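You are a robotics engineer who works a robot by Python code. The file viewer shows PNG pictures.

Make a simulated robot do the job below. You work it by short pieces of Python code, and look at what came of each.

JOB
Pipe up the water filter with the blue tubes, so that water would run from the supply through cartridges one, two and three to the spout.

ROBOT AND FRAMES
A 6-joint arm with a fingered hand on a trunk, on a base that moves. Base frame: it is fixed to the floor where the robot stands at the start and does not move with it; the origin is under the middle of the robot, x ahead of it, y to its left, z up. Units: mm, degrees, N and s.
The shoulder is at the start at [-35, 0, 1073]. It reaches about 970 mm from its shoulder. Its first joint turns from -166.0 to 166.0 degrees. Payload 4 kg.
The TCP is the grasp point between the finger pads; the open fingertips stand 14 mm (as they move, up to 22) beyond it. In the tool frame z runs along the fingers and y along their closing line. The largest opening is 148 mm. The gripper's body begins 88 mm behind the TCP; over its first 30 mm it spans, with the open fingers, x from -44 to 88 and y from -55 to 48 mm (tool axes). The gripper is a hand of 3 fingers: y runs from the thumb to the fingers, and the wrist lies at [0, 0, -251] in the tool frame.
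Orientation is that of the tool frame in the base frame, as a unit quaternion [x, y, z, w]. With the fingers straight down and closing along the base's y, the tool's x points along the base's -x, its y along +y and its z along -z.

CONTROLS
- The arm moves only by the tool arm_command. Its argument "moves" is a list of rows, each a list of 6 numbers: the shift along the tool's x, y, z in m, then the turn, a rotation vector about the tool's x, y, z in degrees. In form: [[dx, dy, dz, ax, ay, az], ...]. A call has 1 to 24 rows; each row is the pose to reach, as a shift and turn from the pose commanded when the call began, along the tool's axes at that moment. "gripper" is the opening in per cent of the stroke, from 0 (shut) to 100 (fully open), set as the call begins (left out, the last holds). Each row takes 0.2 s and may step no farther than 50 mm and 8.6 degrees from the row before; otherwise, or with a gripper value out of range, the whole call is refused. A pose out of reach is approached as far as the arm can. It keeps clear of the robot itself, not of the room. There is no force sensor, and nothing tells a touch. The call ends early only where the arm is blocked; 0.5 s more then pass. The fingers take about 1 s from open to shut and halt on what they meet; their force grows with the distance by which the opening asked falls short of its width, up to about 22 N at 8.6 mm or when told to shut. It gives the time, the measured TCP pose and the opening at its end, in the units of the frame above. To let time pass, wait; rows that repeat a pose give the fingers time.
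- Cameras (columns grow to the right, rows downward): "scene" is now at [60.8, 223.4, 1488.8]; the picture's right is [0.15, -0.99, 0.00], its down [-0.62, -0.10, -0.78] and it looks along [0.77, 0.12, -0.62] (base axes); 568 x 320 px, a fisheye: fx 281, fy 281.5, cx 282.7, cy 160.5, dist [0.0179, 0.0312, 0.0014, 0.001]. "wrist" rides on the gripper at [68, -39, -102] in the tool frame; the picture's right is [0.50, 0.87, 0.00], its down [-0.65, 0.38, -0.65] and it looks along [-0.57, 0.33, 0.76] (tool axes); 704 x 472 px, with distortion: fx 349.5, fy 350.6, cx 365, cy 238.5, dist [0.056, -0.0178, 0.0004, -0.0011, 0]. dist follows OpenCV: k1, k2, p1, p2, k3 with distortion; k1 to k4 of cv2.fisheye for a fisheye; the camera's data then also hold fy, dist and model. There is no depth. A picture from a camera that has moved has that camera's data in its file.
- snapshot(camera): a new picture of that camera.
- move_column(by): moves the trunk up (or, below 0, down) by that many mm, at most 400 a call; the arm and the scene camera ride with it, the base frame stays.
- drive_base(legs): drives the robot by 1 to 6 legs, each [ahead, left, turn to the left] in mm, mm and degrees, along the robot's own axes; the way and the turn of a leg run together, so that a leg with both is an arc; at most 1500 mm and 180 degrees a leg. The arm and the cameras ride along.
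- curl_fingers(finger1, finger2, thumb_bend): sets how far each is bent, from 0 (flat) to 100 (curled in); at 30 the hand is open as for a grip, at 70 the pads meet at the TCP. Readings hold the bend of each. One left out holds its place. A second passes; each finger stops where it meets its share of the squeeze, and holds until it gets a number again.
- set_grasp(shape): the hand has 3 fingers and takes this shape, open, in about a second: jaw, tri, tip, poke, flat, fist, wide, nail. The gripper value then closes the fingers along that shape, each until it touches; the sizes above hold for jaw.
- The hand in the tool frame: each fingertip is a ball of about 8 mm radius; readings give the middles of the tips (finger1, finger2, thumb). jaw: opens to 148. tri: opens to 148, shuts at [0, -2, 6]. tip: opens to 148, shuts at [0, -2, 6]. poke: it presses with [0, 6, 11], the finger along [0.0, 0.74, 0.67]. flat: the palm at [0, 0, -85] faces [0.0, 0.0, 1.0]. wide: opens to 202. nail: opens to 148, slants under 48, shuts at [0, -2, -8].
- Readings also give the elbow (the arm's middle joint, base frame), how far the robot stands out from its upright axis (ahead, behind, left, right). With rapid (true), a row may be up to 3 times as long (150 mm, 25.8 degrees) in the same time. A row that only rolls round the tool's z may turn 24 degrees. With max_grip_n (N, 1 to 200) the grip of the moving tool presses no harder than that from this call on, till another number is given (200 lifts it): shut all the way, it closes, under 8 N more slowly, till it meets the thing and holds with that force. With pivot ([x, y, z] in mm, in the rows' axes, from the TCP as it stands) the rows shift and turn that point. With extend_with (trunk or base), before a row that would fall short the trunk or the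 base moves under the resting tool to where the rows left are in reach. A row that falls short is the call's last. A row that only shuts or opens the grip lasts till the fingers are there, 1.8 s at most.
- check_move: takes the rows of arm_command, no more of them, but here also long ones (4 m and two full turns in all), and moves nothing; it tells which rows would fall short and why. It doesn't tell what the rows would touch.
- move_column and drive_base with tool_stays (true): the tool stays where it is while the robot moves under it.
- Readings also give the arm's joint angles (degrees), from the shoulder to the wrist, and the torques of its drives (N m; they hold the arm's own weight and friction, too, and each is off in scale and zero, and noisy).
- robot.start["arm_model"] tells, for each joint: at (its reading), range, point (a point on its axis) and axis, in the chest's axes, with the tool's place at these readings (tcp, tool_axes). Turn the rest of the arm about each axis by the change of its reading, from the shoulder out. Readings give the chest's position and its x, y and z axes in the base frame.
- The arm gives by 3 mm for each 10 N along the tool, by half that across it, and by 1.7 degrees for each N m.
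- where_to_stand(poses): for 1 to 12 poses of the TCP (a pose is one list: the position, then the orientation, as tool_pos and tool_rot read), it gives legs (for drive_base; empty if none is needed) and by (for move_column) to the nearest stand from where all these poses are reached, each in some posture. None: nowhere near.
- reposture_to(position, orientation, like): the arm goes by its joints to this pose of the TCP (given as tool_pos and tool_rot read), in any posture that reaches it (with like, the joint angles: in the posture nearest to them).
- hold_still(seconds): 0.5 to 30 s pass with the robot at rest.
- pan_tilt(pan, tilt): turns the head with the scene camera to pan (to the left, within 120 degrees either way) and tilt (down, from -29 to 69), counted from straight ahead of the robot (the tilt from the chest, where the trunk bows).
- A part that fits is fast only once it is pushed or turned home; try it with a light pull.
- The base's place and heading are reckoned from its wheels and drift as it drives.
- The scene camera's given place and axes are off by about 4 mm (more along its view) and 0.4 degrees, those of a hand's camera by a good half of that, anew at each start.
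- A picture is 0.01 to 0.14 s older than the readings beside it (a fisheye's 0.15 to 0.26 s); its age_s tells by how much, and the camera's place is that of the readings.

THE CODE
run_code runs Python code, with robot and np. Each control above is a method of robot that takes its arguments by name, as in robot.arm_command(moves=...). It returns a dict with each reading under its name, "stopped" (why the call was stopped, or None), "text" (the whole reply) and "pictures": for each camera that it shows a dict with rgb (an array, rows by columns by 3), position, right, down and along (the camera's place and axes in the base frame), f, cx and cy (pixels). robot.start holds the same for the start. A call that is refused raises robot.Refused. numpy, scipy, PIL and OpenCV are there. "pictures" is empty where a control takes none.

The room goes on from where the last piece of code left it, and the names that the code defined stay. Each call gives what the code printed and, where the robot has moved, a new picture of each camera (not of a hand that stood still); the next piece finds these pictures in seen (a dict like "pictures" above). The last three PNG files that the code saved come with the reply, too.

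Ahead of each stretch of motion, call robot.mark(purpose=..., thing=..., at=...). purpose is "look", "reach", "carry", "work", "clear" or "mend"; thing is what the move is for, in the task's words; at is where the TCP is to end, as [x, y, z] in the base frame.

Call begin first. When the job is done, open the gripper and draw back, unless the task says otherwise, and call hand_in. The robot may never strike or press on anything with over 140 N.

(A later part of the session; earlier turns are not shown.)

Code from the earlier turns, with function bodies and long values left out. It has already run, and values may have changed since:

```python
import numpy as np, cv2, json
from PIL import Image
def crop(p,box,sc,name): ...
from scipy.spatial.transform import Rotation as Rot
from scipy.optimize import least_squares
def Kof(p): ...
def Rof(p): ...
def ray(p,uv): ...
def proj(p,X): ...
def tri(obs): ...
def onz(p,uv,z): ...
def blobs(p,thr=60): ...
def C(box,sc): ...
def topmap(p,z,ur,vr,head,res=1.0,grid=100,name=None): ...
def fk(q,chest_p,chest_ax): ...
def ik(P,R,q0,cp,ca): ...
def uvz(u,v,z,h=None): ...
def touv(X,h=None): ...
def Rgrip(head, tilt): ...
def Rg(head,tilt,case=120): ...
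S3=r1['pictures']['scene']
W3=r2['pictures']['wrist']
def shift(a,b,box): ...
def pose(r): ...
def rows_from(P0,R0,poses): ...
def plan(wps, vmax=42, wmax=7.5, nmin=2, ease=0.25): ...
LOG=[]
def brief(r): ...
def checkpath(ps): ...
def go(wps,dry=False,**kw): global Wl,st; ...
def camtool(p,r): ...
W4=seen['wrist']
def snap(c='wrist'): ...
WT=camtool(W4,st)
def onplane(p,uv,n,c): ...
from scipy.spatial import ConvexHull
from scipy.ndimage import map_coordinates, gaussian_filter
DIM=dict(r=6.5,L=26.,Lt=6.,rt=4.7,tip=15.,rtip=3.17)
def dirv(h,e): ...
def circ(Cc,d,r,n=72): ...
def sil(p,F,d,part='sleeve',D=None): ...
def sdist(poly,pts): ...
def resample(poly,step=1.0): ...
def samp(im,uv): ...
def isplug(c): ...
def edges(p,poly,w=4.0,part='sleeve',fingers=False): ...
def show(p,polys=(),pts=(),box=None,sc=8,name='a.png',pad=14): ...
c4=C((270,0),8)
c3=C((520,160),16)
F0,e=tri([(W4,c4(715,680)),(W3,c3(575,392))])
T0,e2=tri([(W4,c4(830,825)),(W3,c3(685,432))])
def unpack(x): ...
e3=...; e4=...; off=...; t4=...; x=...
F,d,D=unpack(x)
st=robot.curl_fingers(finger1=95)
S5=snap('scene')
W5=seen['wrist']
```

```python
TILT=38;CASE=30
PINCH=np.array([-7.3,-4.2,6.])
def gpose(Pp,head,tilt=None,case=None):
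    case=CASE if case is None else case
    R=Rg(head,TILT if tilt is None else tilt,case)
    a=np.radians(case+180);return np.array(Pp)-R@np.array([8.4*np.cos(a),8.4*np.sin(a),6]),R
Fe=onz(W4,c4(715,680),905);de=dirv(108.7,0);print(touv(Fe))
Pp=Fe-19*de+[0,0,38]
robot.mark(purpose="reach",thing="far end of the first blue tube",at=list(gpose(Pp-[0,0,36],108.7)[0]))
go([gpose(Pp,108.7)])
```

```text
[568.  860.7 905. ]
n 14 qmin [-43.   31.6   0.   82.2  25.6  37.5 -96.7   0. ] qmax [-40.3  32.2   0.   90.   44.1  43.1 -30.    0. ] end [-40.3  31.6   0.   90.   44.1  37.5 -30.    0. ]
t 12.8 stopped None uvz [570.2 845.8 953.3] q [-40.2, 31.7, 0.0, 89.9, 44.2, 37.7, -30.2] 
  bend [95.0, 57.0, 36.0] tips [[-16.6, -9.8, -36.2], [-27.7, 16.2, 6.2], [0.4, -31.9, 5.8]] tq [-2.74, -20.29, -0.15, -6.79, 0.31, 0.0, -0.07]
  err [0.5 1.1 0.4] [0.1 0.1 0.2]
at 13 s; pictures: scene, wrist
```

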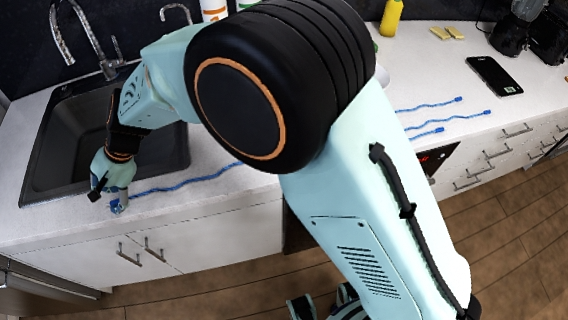

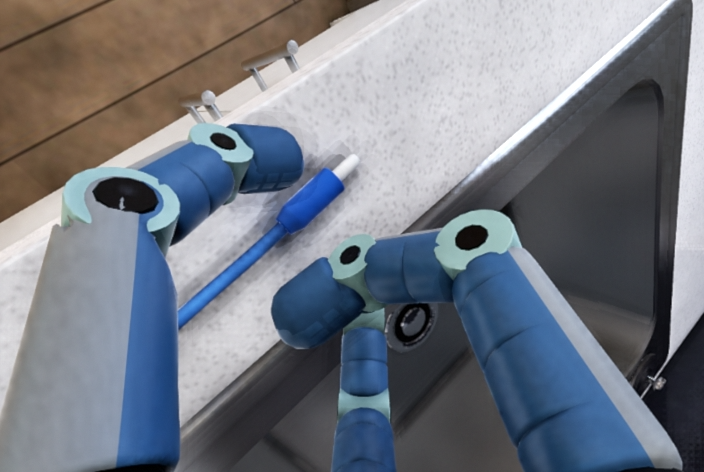

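```python
print(st['text'])
W6=seen['wrist']
F0,e=tri([(W4,c4(715,680)),(W6,(334.5,176))]);print(touv(F0),e)
x=np.r_[F0,108.7,26,6,4.7,15,3.17,6.5]
for it in range(4):
    F,d,D=unpack(x);w=4 if it<2 else 2
    obs=[(p,edges(p,sil(p,F,d,D=D),w)) for p in (W4,W6)]
    t6=edges(W6,sil(W6,F,d,'tip',D),w,'tip');t6=t6[np.linalg.norm(t6-proj(W6,F+15*d),axis=1)<5]
    def res(x):
        F,d,D=unpack(x);return np.r_[np.concatenate([sdist(sil(p,F,d,D=D),e_) for p,e_ in obs]),sdist(sil(W6,F,d,'tip',D),t6),0.3*(x[5:7]-[6,4.7]),5*(x[8]-3.17)]
    o=least_squares(res,x,loss='soft_l1',f_scale=0.3);x=o.x
    print(touv(x[:3]),np.round(x[3:],2).tolist(),[len(e_) for p,e_ in obs],np.std(o.fun).round(2))
F,d,D=unpack(x)
show(W4,[sil(W4,F,d,D=D),sil(W4,F,d,'tip',D)],[obs[0][1]]);_=show(W6,[sil(W6,F,d,D=D),sil(W6,F,d,'tip',D)],[obs[1][1],t6],sc=10,name='b.png')
```

```text
clock: 12.8
tool_pos: [365.3, 952.4, 953.3]
tool_rot: [0.332, 0.885, 0.252, -0.208]
opening: 35.9
shape: fingers
bend: [95.0, 57.0, 36.0]
fingertips: [[-16.6, -9.8, -36.2], [-27.7, 16.2, 6.2], [0.4, -31.9, 5.8]]
joint angles: [-40.2, 31.7, 0.0, 89.9, 44.2, 37.7, -30.2]
joint torques: [-2.74, -20.29, -0.15, -6.79, 0.31, 0.0, -0.07]
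elbow: [250.8, 563.9, 1339.8]
joints allow a turn about the tool's z of: [200.0, -140.0]
trunk travel left (down, up): [-225.0, 92.0]
robot x, y, heading: [103.7, 374.9, 12.4]
stands out: [452.0, 302.0, 520.0, 260.0]
chest position: [38.3, 362.1, 1076.9]
chest axes: [[0.9624, 0.2131, -0.1686], [-0.2162, 0.9764, 0.0], [0.1646, 0.0364, 0.9857]]
head pan, tilt: [-15.1, 56.9]
[568.1 858.2 907.9] [array([-0.6,  1.3]), array([-1. , -0.6])]
[568.  856.2 908.8] [108.59, 26.74, 5.33, 3.42, 15.8, 3.0, 7.16] [169, 133] 1.71
[567.8 855.4 909.5] [108.52, 26.72, 5.09, 3.18, 16.84, 2.04, 7.1] [171, 135] 1.75
[567.9 855.1 909.5] [108.72, 25.98, 5.21, 3.35, 17.16, 1.99, 7.24] [173, 105] 1.19
[567.7 853.7 910.7] [108.75, 25.11, 5.17, 3.27, 17.59, 2.22, 7.18] [168, 89] 0.96
at 13 s; pictures: a.png, b.png
```

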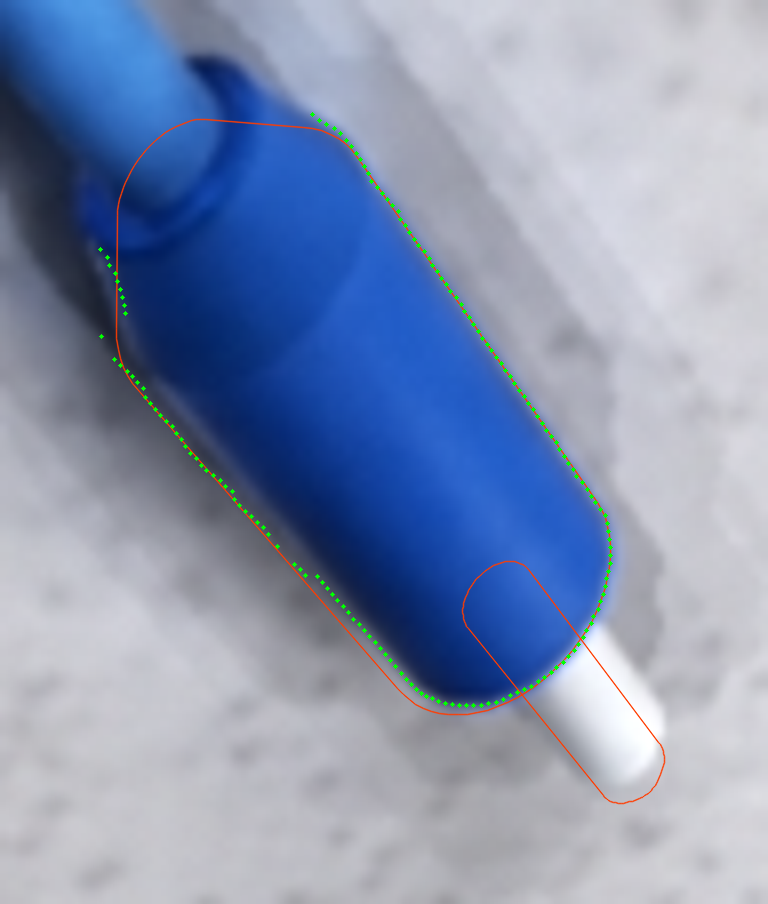

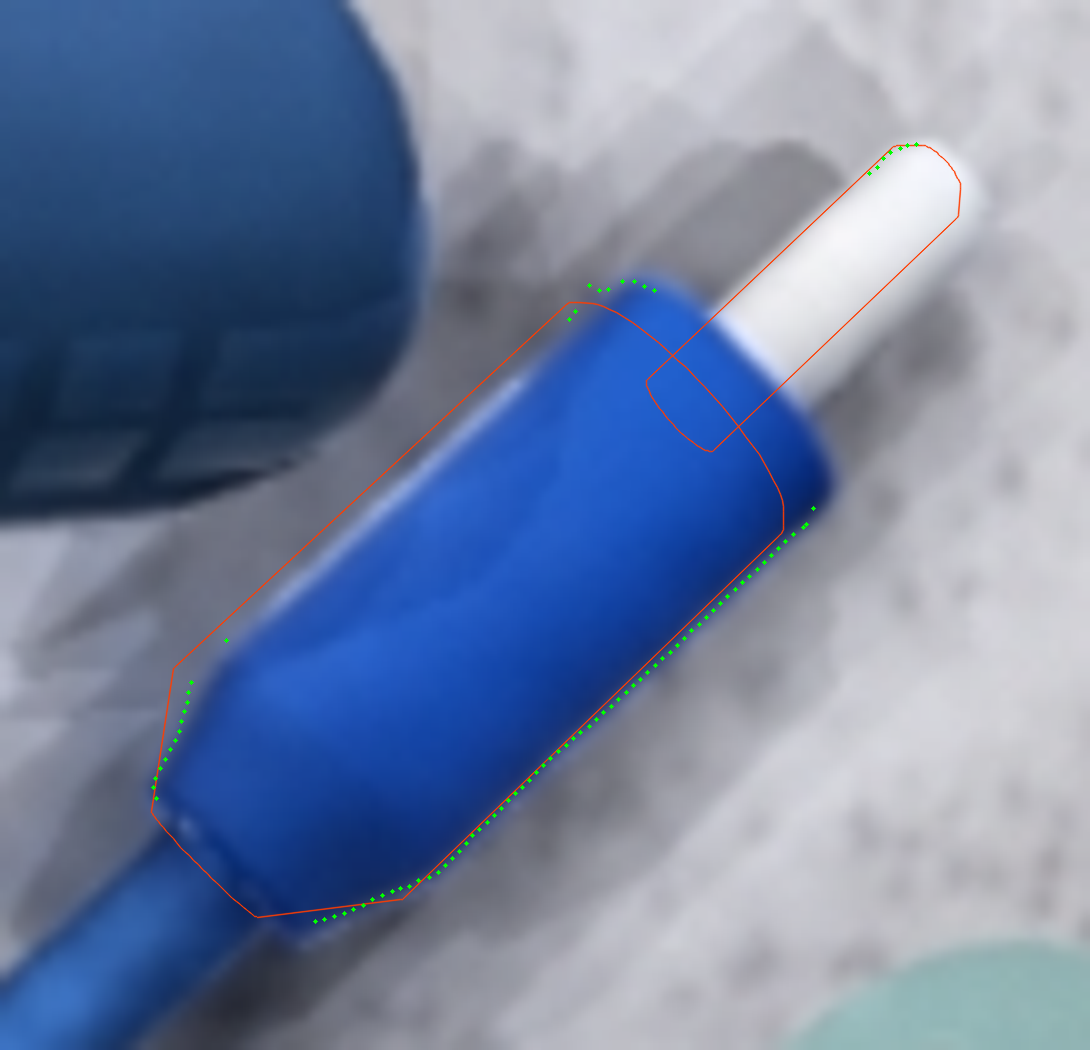

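```python
def edges(p,poly,w=4.0,part='sleeve',fingers=False):
    pts,n=resample(poly);t=np.arange(-w-3,w+3.01,0.25);out=[]
    cols=samp(p['rgb'],pts[:,None,:]+t[None,:,None]*n[:,None,:])
    for P_,n_,c in zip(pts,n,cols):
        sig=-(c[:,2]-c[:,0]) if part=='sleeve' else -(c@[0.3,0.59,0.11])
        g=np.gradient(gaussian_filter(sig,2.0));g0=g.copy();g[np.abs(t)>w]=0;k=np.argmax(g)
        if k<8 or k>len(t)-9 or abs(t[k])>w-0.2: continue
        ci,co=c[max(k-10,0)],c[min(k+10,len(t)-1)]
        if part=='sleeve':
            if not(ci[2]>1.5*ci[1] and ci[2]-ci[0]>40) or (co[2]-co[0]>42 and not fingers) or g[k]<2: continue
        else:
            if ci[2]-ci[0]>35 or co[2]-co[0]>45 or g[k]<1.0: continue
        ww=np.clip(g0[k-6:k+7]-0.4*g[k],0,None);out.append(P_+n_*(t[k-6:k+7]@ww/ww.sum()))
    return np.array(out).reshape(-1,2)
def fit1(p,F,h,z=None,D=None,n=4,w0=7):
    x=np.r_[F,h]
    for it in range(n):
        e_=edges(p,sil(p,x[:3],dirv(x[3],0),D=D),w0 if it<2 else 2.5)
        o=least_squares(lambda x: np.r_[sdist(sil(p,x[:3],dirv(x[3],0),D=D),e_),0 if z is None else 30*(x[2]-z)],x,loss='soft_l1',f_scale=0.3);x=o.x
    return x,e_,np.std(o.fun)
DIM=dict(r=6.5,L=26.,Lt=6.,rt=4.6,tip=15.,rtip=3.17)
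ob=[]
for p in (W4,W6):
    x1,e_,sd=fit1(p,F0,108.7);print(touv(x1[:3]),x1[3],len(e_),sd);ob.append((p,x1,e_))
    def res(x):
        D=dict(DIM,L=x[4],Lt=x[5],rt=x[6]);return sdist(sil(p,x[:3],dirv(x[3],0),D=D),e_)
    o=least_squares(res,np.r_[x1,26,6,4.6],loss='soft_l1',f_scale=0.3);print('  free',touv(o.x[:3]),np.round(o.x[3:],2).tolist(),np.std(o.fun))
print(tri([(p,proj(p,x1[:3])) for p,x1,_ in ob]),touv(tri([(p,proj(p,x1[:3])) for p,x1,_ in ob])[0]))
ims=[show(p,[sil(p,x1[:3],dirv(x1[3],0)),sil(p,x1[:3],dirv(x1[3],0),'tip')],[e_],name=n)[0] for (p,x1,e_),n in zip(ob,['a.png','b.png'])]
A=topmap(W4,901,(520,630),(800,1000),13,res=0.3,grid=0);B=topmap(W6,901,(520,630),(800,1000),13,res=0.3,grid=0)
Image.fromarray(np.vstack([A,B])).save('c.png')
```

```text
[566.9 852.8 912.2] 108.84152982331207 197 0.2960558833479167
  free [566.8 852.6 912.4] [108.85, 25.66, 6.52, 4.55] 0.28118335098680336
[566.6 855.5 914.4] 108.75758079186237 178 0.2143502778973605
  free [566.1 855.  915.7] [108.78, 25.15, 6.53, 4.39] 0.1315833568993233
(array([360.9, 962.9, 908.6]), [array([-0.9,  1.9]), array([-1.5, -0.9])]) [568.2 857.1 908.6]
at 13 s; pictures: a.png, b.png, c.png
```

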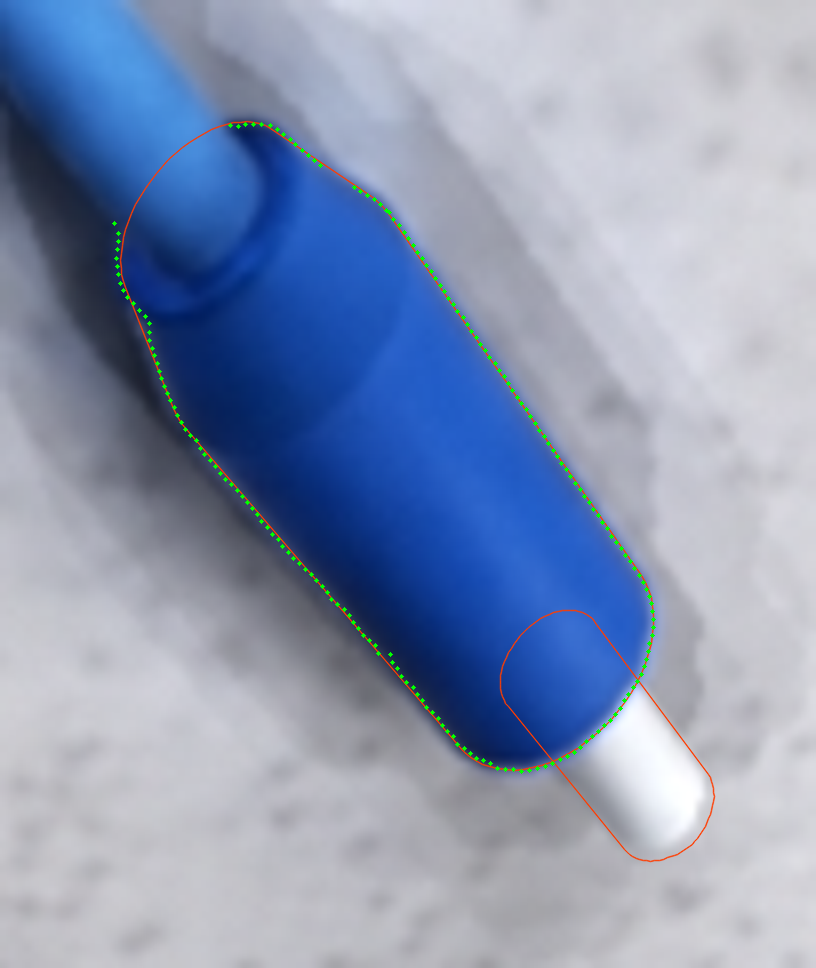

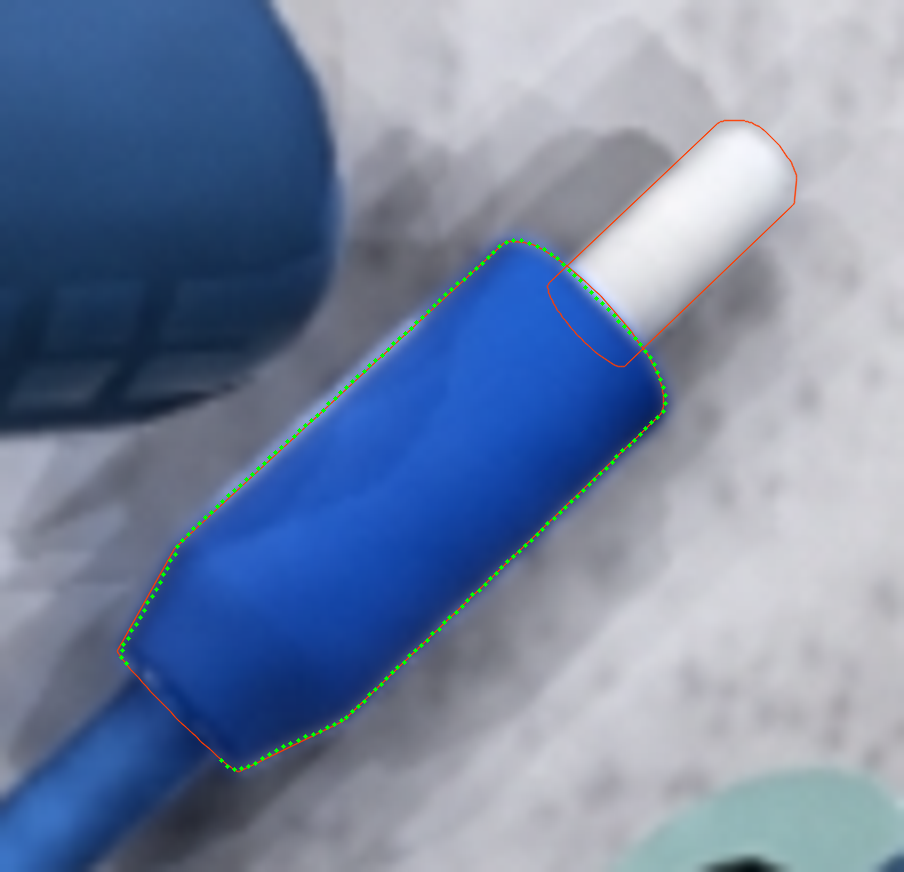

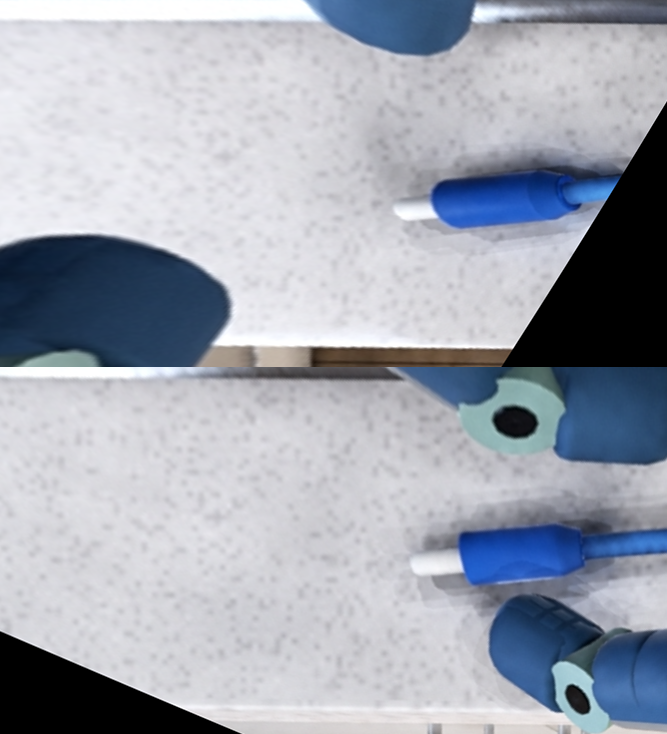

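```python
def hp(im):
    g=cv2.cvtColor(im,cv2.COLOR_RGB2GRAY).astype(np.float32)+1;return (gaussian_filter(g,1.2)/gaussian_filter(g,7)-1).astype(np.float32)
def okmask(im): 
    i=im.astype(int);return cv2.erode(((i.min(2)>120)&(i.max(2)-i.min(2)<22)).astype(np.uint8),np.ones((15,15)))
def tmatch(pa,pb,z,ur,vr,res=0.3,h=28,srch=30,thr=0.5):
    A=topmap(pa,z,ur,vr,13,res=res,grid=0);B=topmap(pb,z,ur,vr,13,res=res,grid=0);a,b=hp(A),hp(B);ma,mb=okmask(A),okmask(B);out=[]
    for i in range(h,a.shape[0]-h,h):
        for j in range(h,a.shape[1]-h,h):
            if ma[i-h:i+h,j-h:j+h].mean()<0.98: continue
            i0,j0=max(i-h-srch,0),max(j-h-srch,0);win=(b*mb)[i0:i+h+srch,j0:j+h+srch]
            m=cv2.matchTemplate(win,a[i-h:i+h,j-h:j+h],cv2.TM_CCOEFF_NORMED);k=np.unravel_index(m.argmax(),m.shape)
            if m.max()<thr or min(k)==0 or k[0]==m.shape[0]-1 or k[1]==m.shape[1]-1: continue
            sub=lambda l,c,r_:0.5*(l-r_)/(l-2*c+r_)
            di=i0+k[0]+h-i+sub(*m[k[0]-1:k[0]+2,k[1]]);dj=j0+k[1]+h-j+sub(*m[k[0],k[1]-1:k[1]+2])
            ua,va=ur[1]-(i-.5)*res,vr[1]-(j-.5)*res
            out.append((proj(pa,uvz(ua,va,z)),proj(pb,uvz(ua-di*res,va-dj*res,z)),(ua,va,-di*res,-dj*res,m.max())))
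    return out
M46=tmatch(W4,W6,901,(520,630),(800,1000));print(len(M46))
for m in M46[::3]: print(np.round(m[2],2).tolist())
def corr(p,c):
    q=dict(p);R=Rof(p);q['position']=p['position']+R@c[:3];R2=R@Rot.from_rotvec(np.radians(c[3:6])).as_matrix()
    q['right'],q['down'],q['along']=R2.T;return q
def onzs(p,uv,z):
    d=ray(p,uv).reshape(-1,3);return p['position']+d*((z-p['position'][2])/d[:,2])[:,None]
ua=np.array([m[0] for m in M46]);ub=np.array([m[1] for m in M46])
def res(x):
    c=x[1:7];a=onzs(corr(W4,c),ua,x[0]);b=onzs(corr(W6,c),ub,x[0])+np.r_[x[7:9],0]
    return np.r_[(a-b)[:,:2].ravel()/0.25,c[:2]/1.5,c[2]/2.5,c[3:]/0.2,x[7:9]/0.4]
o=least_squares(res,np.r_[901,np.zeros(8)],loss='soft_l1');print(np.round(o.x,2).tolist(),np.std(o.fun[:-8]),np.sqrt(np.diag(np.linalg.inv(o.jac.T@o.jac))).round(2).tolist())
```

```text
108
[613.35, 983.35, 2.43, 3.83, 0.86]
[613.35, 958.15, 2.47, 3.27, 0.91]
[613.35, 932.95, 2.16, 2.65, 0.64]
[604.95, 983.35, 2.23, 3.84, 0.87]
[604.95, 958.15, 2.32, 3.21, 0.9]
[604.95, 932.95, 2.19, 2.64, 0.93]
[604.95, 907.75, 2.18, 2.12, 0.95]
[596.55, 983.35, 2.08, 3.9, 0.88]
[596.55, 958.15, 2.16, 3.11, 0.89]
[596.55, 932.95, 2.08, 2.66, 0.94]
[596.55, 907.75, 2.04, 2.09, 0.93]
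[596.55, 882.55, 2.01, 1.65, 0.93]
[596.55, 857.35, 2.02, 1.18, 0.77]
[596.55, 832.15, 1.89, 0.8, 0.5]
[588.15, 966.55, 1.99, 3.34, 0.91]
[588.15, 941.35, 1.98, 2.78, 0.94]
[588.15, 916.15, 2.0, 2.34, 0.94]
[588.15, 890.95, 1.97, 1.75, 0.89]
[579.75, 983.35, 1.81, 3.66, 0.88]
[579.75, 958.15, 1.87, 3.08, 0.94]
[579.75, 932.95, 1.87, 2.58, 0.96]
[579.75, 907.75, 1.86, 2.06, 0.95]
[579.75, 882.55, 1.86, 1.58, 0.74]
[571.35, 966.55, 1.85, 3.33, 0.85]
[571.35, 941.35, 1.73, 2.68, 0.96]
[571.35, 916.15, 1.66, 2.22, 0.92]
[571.35, 890.95, 1.75, 1.73, 0.88]
[562.95, 924.55, 1.61, 2.41, 0.95]
[562.95, 899.35, 1.63, 1.84, 0.95]
[554.55, 924.55, 1.51, 2.32, 0.76]
[554.55, 899.35, 1.57, 1.82, 0.95]
[546.15, 916.15, 1.37, 2.09, 0.95]
[546.15, 890.95, 1.41, 1.69, 0.93]
[546.15, 865.75, 1.3, 1.14, 0.81]
[537.75, 899.35, 1.44, 1.77, 0.81]
[537.75, 874.15, 1.36, 1.31, 0.91]
[912.8, 0.05, 2.03, 6.9, -0.21, 0.1, -0.15, 0.08, -0.31] 2.193520795018778 [4.91, 0.48, 3.06, 4.7, 0.05, 0.1, 0.14, 0.41, 0.55]
at 13 s; pictures: none, as the robot has not moved
```

```python
st=robot.curl_fingers(finger2=62,thumb_bend=62);brief(st);print(st['opening'])
```

```text
t 13.9 stopped None uvz [570.1 845.8 953.2] q [-40.2, 31.7, 0.0, 89.9, 44.1, 37.8, -30.4] 
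  bend [95.0, 62.0, 63.0] tips [[-16.6, -9.8, -36.2], [-19.3, 10.6, 5.9], [0.5, -16.3, -0.3]] tq [-2.4, -20.1, -0.07, -6.69, 0.36, 0.07, -0.08]
25.0
at 14 s; pictures: scene, wrist
```

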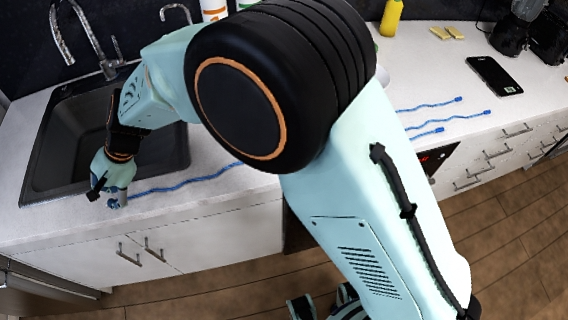

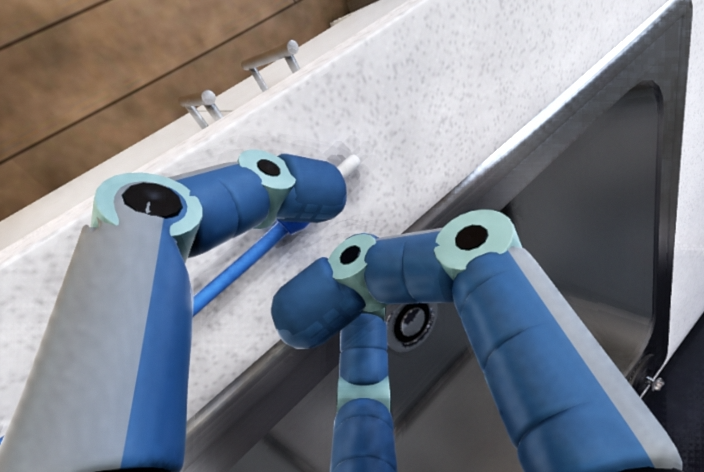

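```python
st=robot.hold_still(seconds=0.6);brief(st);print(st['opening'])
```

```text
t 14.5 stopped None uvz [570.1 845.8 953.2] q [-40.2, 31.7, 0.0, 89.9, 44.1, 37.8, -30.4] 
  bend [95.0, 62.0, 63.0] tips [[-16.6, -9.8, -36.2], [-19.3, 10.6, 5.9], [0.1, -15.0, -1.0]] tq [-2.42, -20.14, -0.08, -6.68, 0.36, 0.06, -0.08]
24.2
at 14 s; pictures: scene, wrist
```

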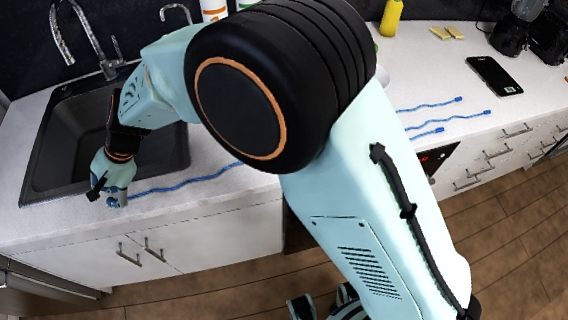

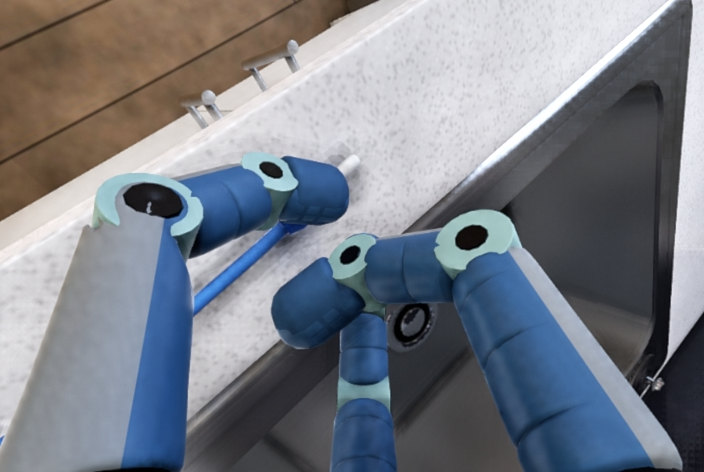

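```python
W7=seen['wrist']
for p,pts in [(W6,[(127,193),(223,141)]),(W7,[(153,200),(271,170)])]:
    for uv in pts:
        X=onplane(WT,uv,np.array([1,0,0]),9);print('thumb',-X[1],X[2])
st=robot.curl_fingers(thumb_bend=52);brief(st);print(st['opening'])
```

```text
thumb 61.258859399157245 -40.951652860911686
thumb 52.14041338089509 -7.097319968577608
thumb 56.74918321970298 -40.14560493186788
thumb 37.194801126941215 -10.266230195614384
t 15.3 stopped None uvz [570.1 845.8 953.2] q [-40.2, 31.7, 0.0, 89.9, 44.1, 37.8, -30.4] 
  bend [95.0, 62.0, 43.0] tips [[-16.6, -9.8, -36.2], [-19.3, 10.6, 5.9], [0.7, -32.9, -1.5]] tq [-2.39, -20.11, -0.01, -6.68, 0.36, 0.07, -0.08]
29.9
at 15 s; pictures: scene, wrist
```

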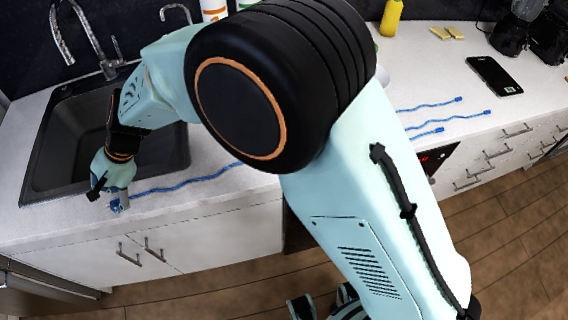

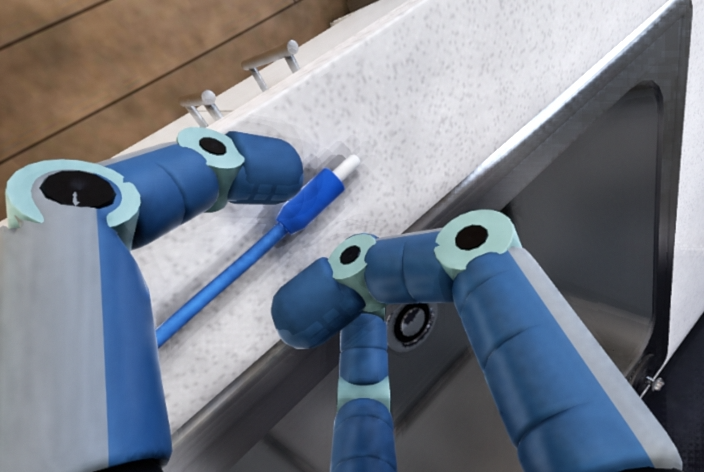

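```python
W8=seen['wrist']
for uv in [(77,189),(212,146)]:
    X=onplane(WT,uv,np.array([1,0,0]),9);print('thumb',-X[1],X[2])
st=robot.hold_still(seconds=1.0);brief(st);print(st['text'])
```

```text
thumb 67.92926979482499 -44.717091564450755
thumb 53.695921270842206 -11.870858766074349
t 16.3 stopped None uvz [570.1 845.8 953.2] q [-40.2, 31.7, 0.0, 89.9, 44.1, 37.8, -30.4] 
  bend [95.0, 62.0, 43.0] tips [[-16.6, -9.8, -36.2], [-19.3, 10.6, 5.9], [0.7, -32.9, -1.5]] tq [-2.36, -20.09, -0.12, -6.56, 0.35, 0.06, -0.08]
clock: 16.3
tool_pos: [365.2, 952.4, 953.2]
tool_rot: [0.331, 0.886, 0.251, -0.207]
opening: 30.0
shape: fingers
bend: [95.0, 62.0, 43.0]
fingertips: [[-16.6, -9.8, -36.2], [-19.3, 10.6, 5.9], [0.7, -32.9, -1.5]]
joint angles: [-40.2, 31.7, 0.0, 89.9, 44.1, 37.8, -30.4]
joint torques: [-2.36, -20.09, -0.12, -6.56, 0.35, 0.06, -0.08]
elbow: [250.8, 563.9, 1339.8]
trunk travel left (down, up): [-225.0, 92.0]
robot x, y, heading: [103.7, 374.9, 12.4]
stands out: [449.0, 302.0, 520.0, 260.0]
chest position: [38.3, 362.2, 1076.9]
chest axes: [[0.9624, 0.2131, -0.1686], [-0.2162, 0.9764, 0.0], [0.1646, 0.0364, 0.9857]]
head pan, tilt: [-15.1, 56.9]
at 16 s; pictures: scene, wrist
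```

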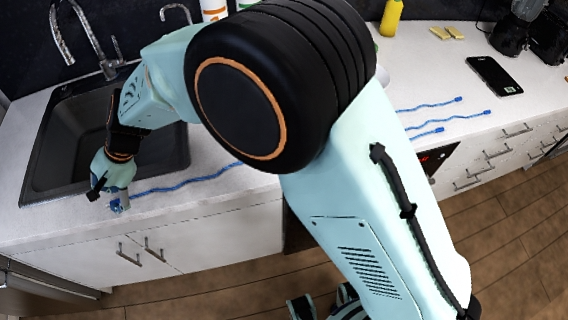

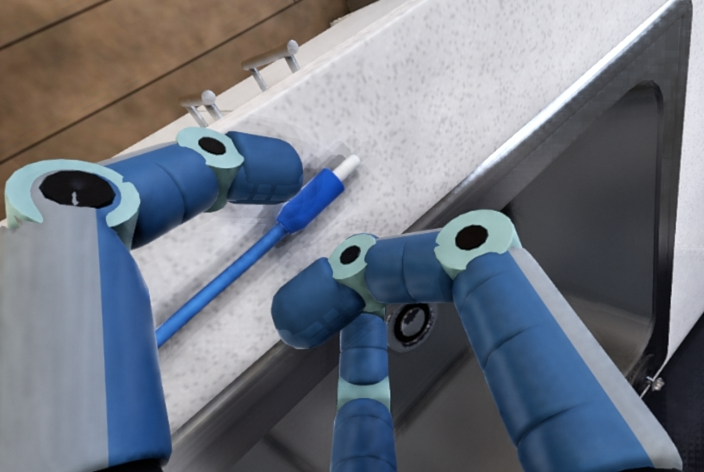

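```python
Fe=uvz(568.3,857,908)
Pp=Fe-19*de+[0,0,30]
go([gpose(Pp,108.8)],gripper=10,nmin=6)
Wj=snap();crop(Wj,(0,0,704,472),1,'a.png')
st=robot.curl_fingers(finger1=90,finger2=61);brief(st)
st=robot.hold_still(seconds=0.5);brief(st)
```

```text
n 6 qmin [-40.3  31.7   0.   89.6  43.8  37.2 -31.4   0. ] qmax [-39.9  31.8   0.   90.6  44.9  37.8 -30.    0. ] end [-39.9  31.7   0.   90.6  44.9  37.2 -31.4   0. ]
t 19.7 stopped None uvz [569.5 839.6 946. ] q [-39.8, 31.7, 0.0, 90.9, 45.2, 37.3, -32.0] 
  bend [66.0, 66.0, 66.0] tips [[12.6, 7.9, 5.9], [-13.2, 8.2, 6.1], [-0.1, -15.1, 5.5]] tq [-2.37, -19.78, -0.05, -6.56, 0.39, 0.05, -0.11]
  err [-0.4 -1.4 -1.9] [0.  0.2 0.3]
t 21.0 stopped None uvz [569.5 839.8 946.1] q [-39.8, 31.7, 0.0, 90.9, 45.2, 37.3, -32.0] 
  bend [87.0, 61.0, 66.0] tips [[-13.6, -8.0, -19.9], [-21.1, 12.8, 6.2], [-0.1, -15.1, 5.5]] tq [-2.42, -19.89, -0.16, -6.68, 0.36, 0.09, -0.08]
t 21.5 stopped None uvz [569.5 839.8 946. ] q [-39.8, 31.7, 0.0, 90.9, 45.2, 37.3, -32.0] 
  bend [90.0, 61.0, 67.0] tips [[-16.6, -9.0, -26.3], [-21.1, 12.8, 6.2], [0.6, -16.6, 6.6]] tq [-2.48, -19.84, -0.09, -6.57, 0.35, 0.06, -0.09]
at 21 s; pictures: scene, wrist, a.png
```

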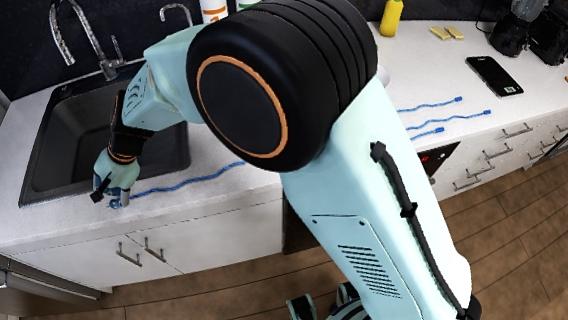

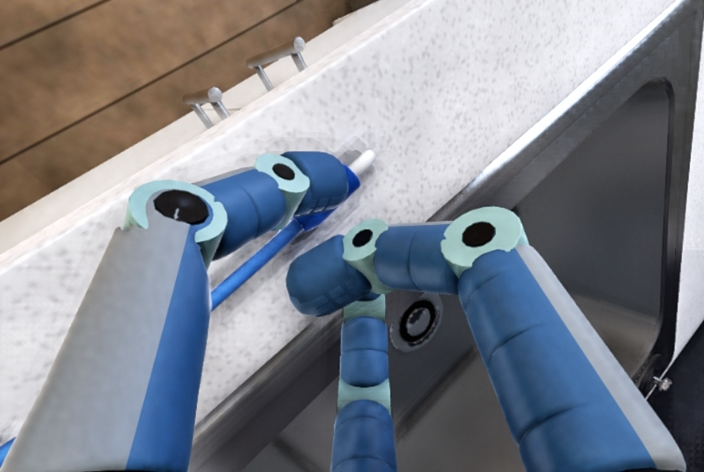

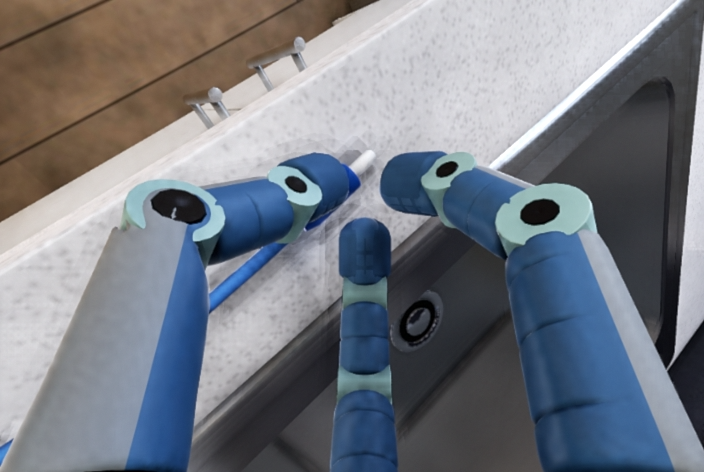

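```python
W9=seen['wrist']
le=np.array([-de[1],de[0],0])
Pp=Fe-19*de+2.5*le;Pp[2]=920
go([gpose(Pp,108.8)],vmax=8)
W10=snap();crop(W10,(250,110,450,290),6,'a.png')
M=tmatch(W6,W10,901,(520,630),(860,1050));print(len(M))
ua=np.array([m[0] for m in M]);ub=np.array([m[1] for m in M])
def res(x):
    a=onzs(W6,ua,x[0]);b=onzs(W10,ub,x[0])+np.r_[x[1:3],0]
    return np.r_[(a-b)[:,:2].ravel()/0.2]
o=least_squares(res,np.r_[901,0,0],loss='cauchy');print(np.round(o.x,2).tolist(),np.median(np.abs(o.fun)))
```

```text
n 5 qmin [-39.8  32.    0.   90.8  45.2  35.6 -34.3   0. ] qmax [-39.8  33.    0.   91.7  47.2  37.3 -32.1   0. ] end [-39.8  33.    0.   91.7  47.2  35.6 -34.3   0. ]
t 22.8 stopped None uvz [567.4 840.3 933. ] q [-39.9, 32.8, 0.0, 91.9, 47.3, 35.5, -34.1] 
  bend [90.0, 61.0, 35.0] tips [[-16.0, -9.0, -27.0], [-21.1, 12.8, 6.2], [0.6, -16.6, 6.6]] tq [-2.57, -19.84, -0.09, -6.36, 0.4, 0.03, -0.12]
  err [-0.  -0.4  3.1] [-0.   0.  -0.4]
164
[918.28, 0.36, 0.17] 0.1316131564266243
at 23 s; pictures: scene, wrist, a.png
```

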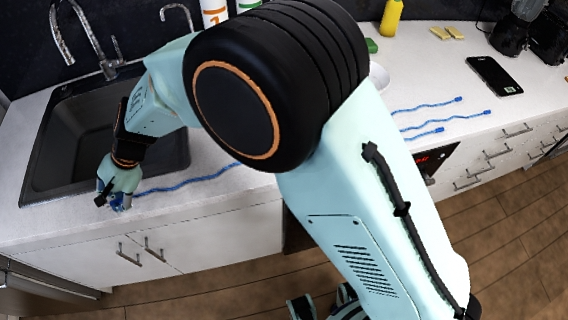

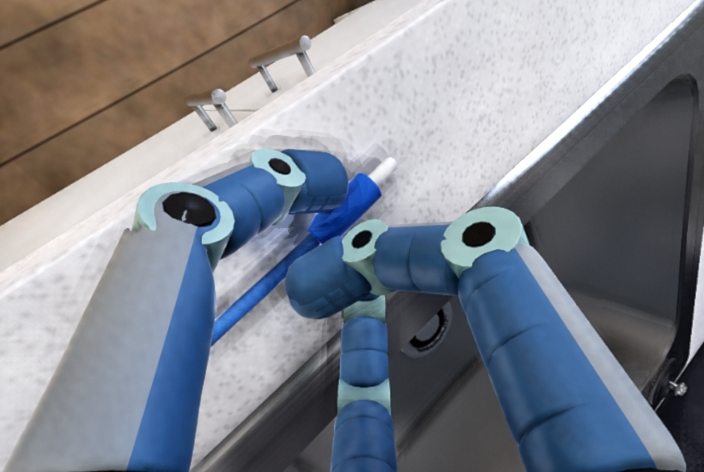

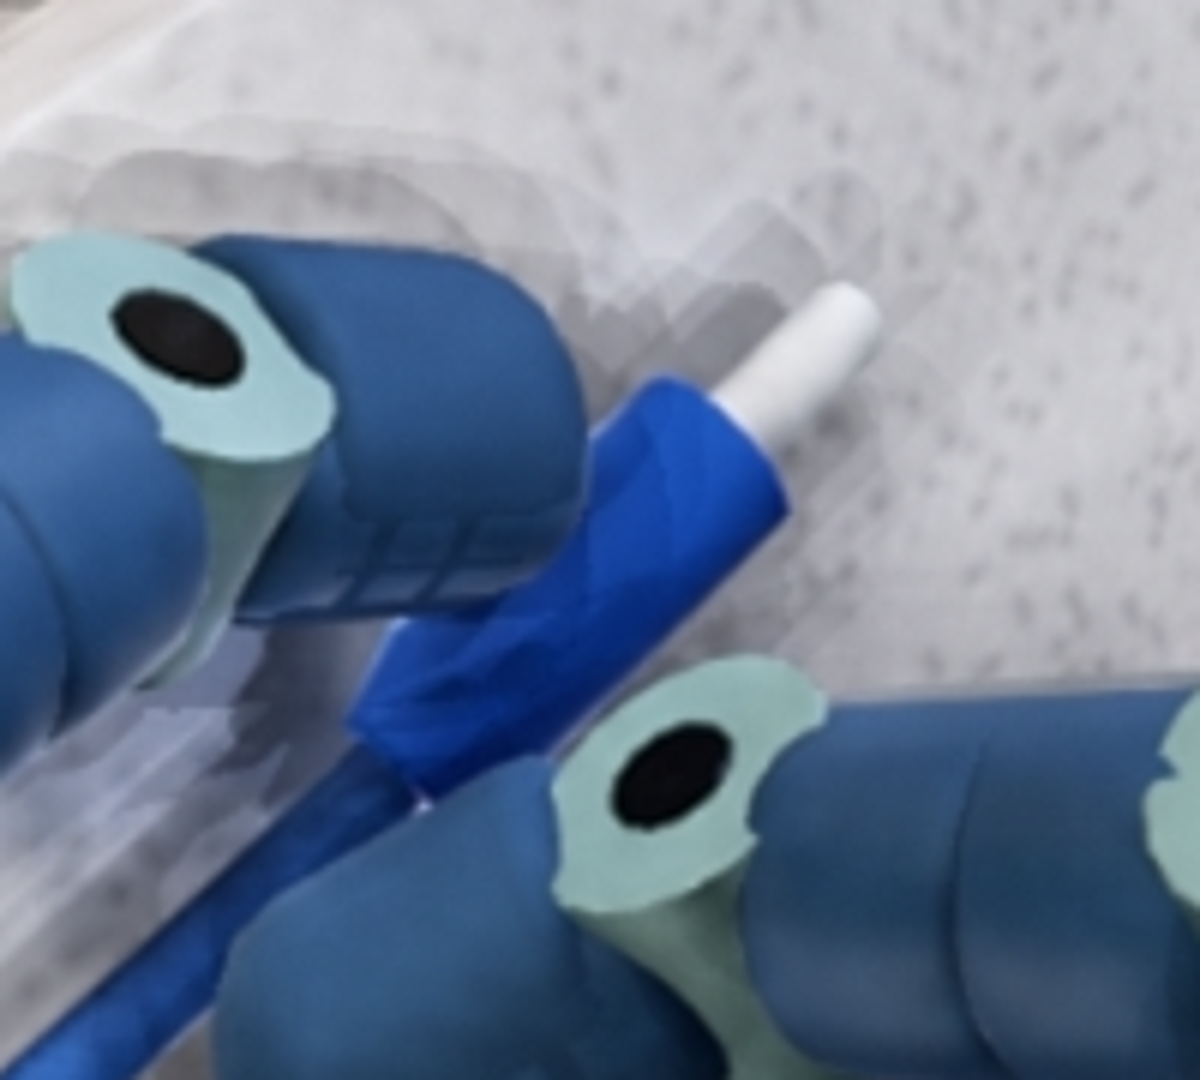

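```python
def Gframe(case=30):
    a=np.radians(case);t=np.radians(TILT)
    f=np.array([np.cos(a)*np.cos(t),np.sin(a)*np.cos(t),np.sin(t)]);l=np.array([np.sin(a),-np.cos(a),0]);return np.array([f,l,np.cross(f,l)]).T
GF=Gframe()
def toG(X): return (np.array(X)-PINCH)@GF     # forward, left, up from the pinch
print('tips',toG(st['fingertips']))
P,R=pose(st)
for sc in (1.0,14/13):
    D=dict(r=6.5*sc,L=25.4*sc,Lt=6.5*sc,rt=4.45*sc,tip=14.8*sc,rtip=2.95*sc)
    for nm,p,r_ in [('W6',W6,LOG[1]),('W10',W10,st)]:
        g=onz(p,(334.5,176) if nm=='W6' else (370,183.5),913-8*(sc>1))
        x1,e_,sd=fit1(p,g,108.8,D=D,w0=4);Pq,Rq=pose(r_)
        print(sc,nm,touv(x1[:3]),x1[3].round(1),len(e_),sd.round(2),'G',toG(Rq.T@(x1[:3]-Pq)))
show(W10,[sil(W10,x1[:3],dirv(x1[3],0),D=D),sil(W10,x1[:3],dirv(x1[3],0),'tip',D)],[e_])
for r_ in LOG:
    p_,R_,_=fk(r_['joint angles'],np.array(r_['chest position']),r_['chest axes']);print(touv(p_),touv(r_['tool_pos']),r_['chest position'])
```

```text
tips [[-28.1  -0.2  19.9]
 [ -2.6 -21.6  -2.3]
 [  0.9  14.7  -0.1]]
1.0 W6 [566.3 855.2 915.1] 108.8 178 0.15 G [ 12.6   2.8 -28.3]
1.0 W10 [565.8 855.1 917.2] 108.8 123 0.24 G [17.8  0.1 -5.9]
1.0769230769230769 W6 [571. 859. 904.] 108.8 178 0.15 G [ 15.9  -2.2 -39.4]
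1.0769230769230769 W10 [570.7 859.2 907.9] 108.8 123 0.24 G [ 21.5  -5.1 -15.2]
[578.6 849.4 975.5] [579.9 848.2 975.8] [38.3, 362.2, 1076.9]
[569.7 844.4 952. ] [570.2 845.8 953.3] [38.3, 362.1, 1076.9]
[568.8 839.9 946.6] [569.5 839.6 946. ] [38.3, 362.2, 1076.9]
[566.7 840.7 931.2] [567.4 840.3 933. ] [38.3, 362.2, 1076.9]
at 23 s; pictures: a.png
```

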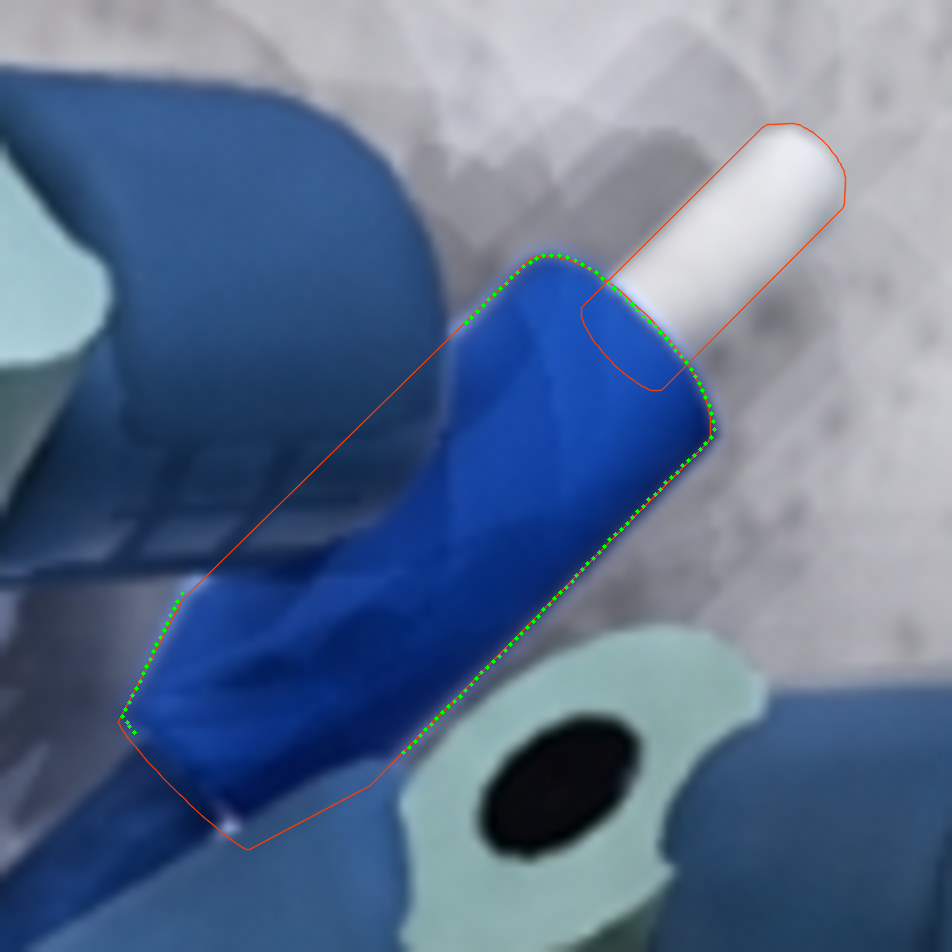

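```python
def nudge(dw,drot=None,n=1,pivot=None,**kw):
    # relative move of the commanded pose; dw in base axes (mm), drot rotvec in base axes (deg)
    global st
    P,R=pose(st);dr=np.zeros(3) if drot is None else R.T@np.array(drot)
    rows=[list(map(float,np.r_[R.T@np.array(dw,float)/1000,dr]*(i+1)/n)) for i in range(n)]
    if pivot is not None: kw['pivot']=list(map(float,pivot))
    st=robot.arm_command(moves=rows,**kw);LOG.append(st);return st
t0=np.array(st['fingertips']);PICS=[]
for i,dz in enumerate([3,2,2,2,2,2]):
    nudge([0,0,-dz]);dt=toG(st['fingertips'])-toG(t0)
    PICS.append(snap())
    print(touv(st['tool_pos']),st['stopped'],dt[1],dt[2],st['bend'],st['joint torques'])
    if np.abs(dt[1:]).max()>0.45 or st['stopped']: break
crop(PICS[-1],(250,110,450,290),6,'a.png')
```

```text
[567.8 839.8 929.1] None [0.4 0.7 0.7] [0. 0. 0.] [90.0, 62.0, 35.0] [-2.93, -18.57, -0.05, -5.27, 0.17, 0.15, -0.03]
at 23 s; pictures: scene, wrist, a.png
```

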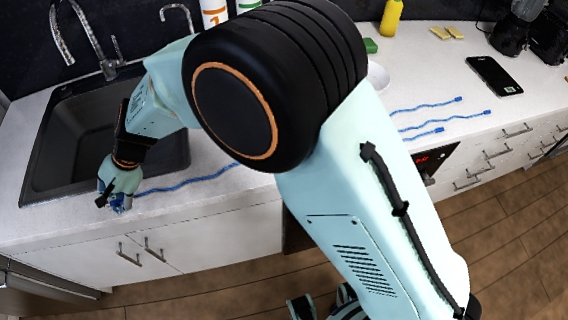

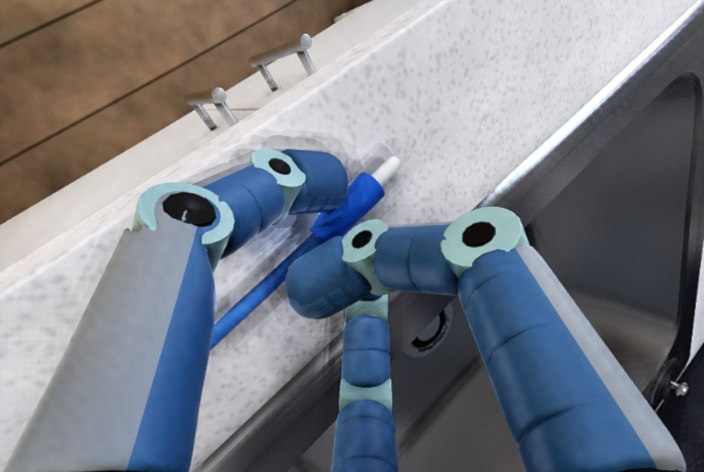

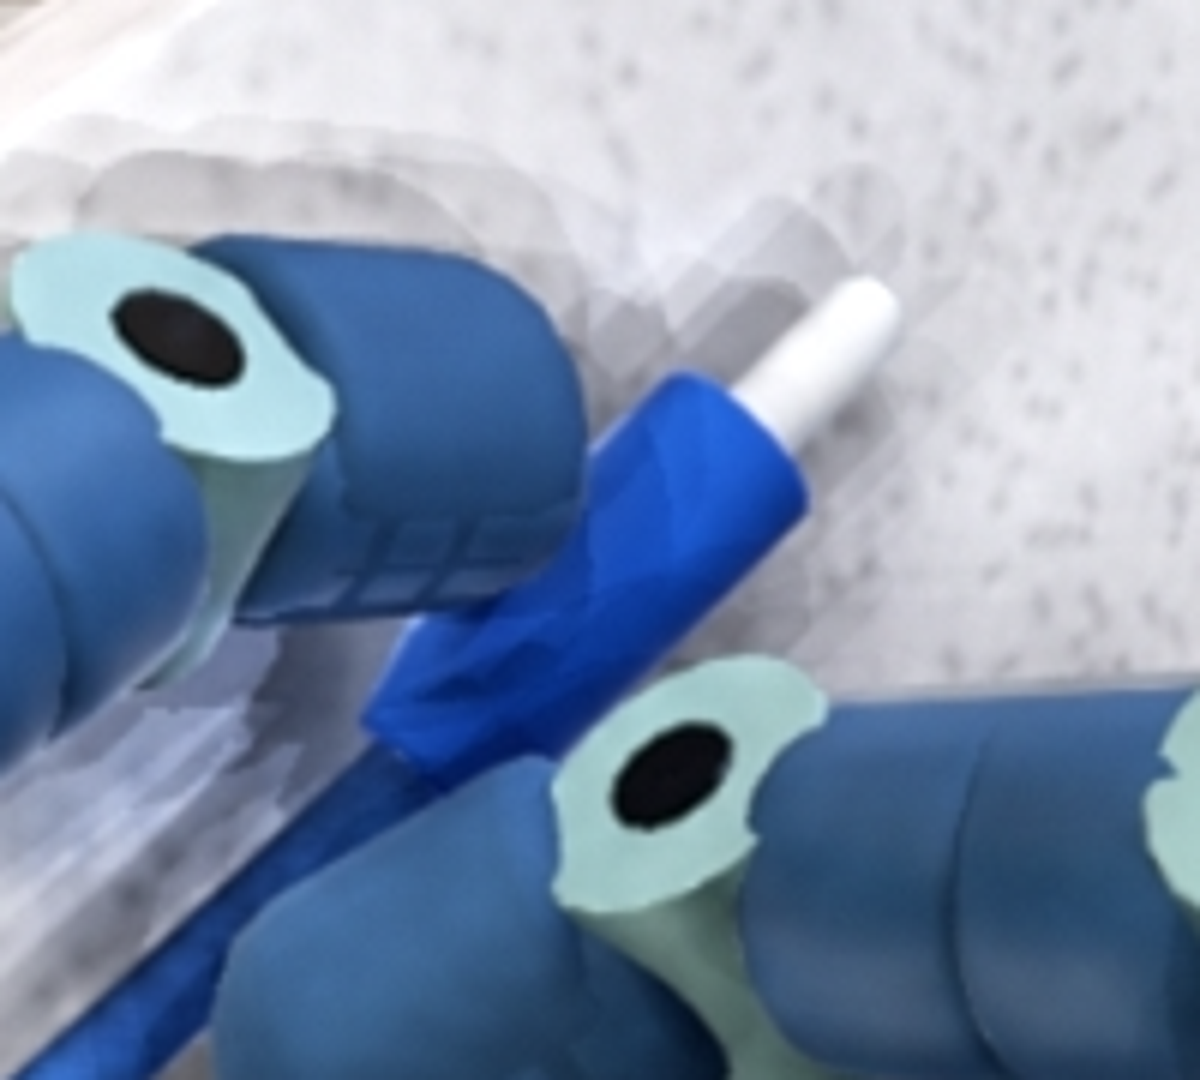

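```python
nudge([0,0,-1.6]);brief(st);print(toG(st['fingertips']))
Wpre=snap()
st=robot.curl_fingers(finger2=72);brief(st);print(toG(st['fingertips']))
Wg=snap();crop(Wg,(250,110,450,290),6,'a.png')
```

```text
t 24.1 stopped None uvz [567.4 838.6 930. ] q [-39.8, 32.9, 0.0, 92.2, 47.8, 35.0, -35.0] 
  bend [90.0, 62.0, 35.0] tips [[-16.0, -9.0, -27.0], [-20.2, 13.0, 5.5], [0.6, -16.6, 6.6]] tq [-1.53, -14.83, -0.1, -3.09, -0.29, 0.08, -0.02]
[[-28.1  -0.2  19.9]
 [ -2.3 -21.3  -1.2]
 [  0.9  14.7  -0.1]]
t 25.5 stopped None uvz [568.1 838.9 929. ] q [-39.7, 32.9, 0.0, 92.4, 48.1, 34.9, -35.2] 
  bend [90.0, 67.0, 35.0] tips [[-16.0, -9.0, -27.0], [-11.7, 4.5, 7.4], [-0.2, -16.1, 6.2]] tq [-3.38, -16.35, -0.05, -3.7, 0.03, 0.47, -0.1]
[[-28.1  -0.2  19.9]
 [  1.3  -9.7  -0.8]
 [  0.3  13.9  -0. ]]
at 25 s; pictures: scene, wrist, a.png
```

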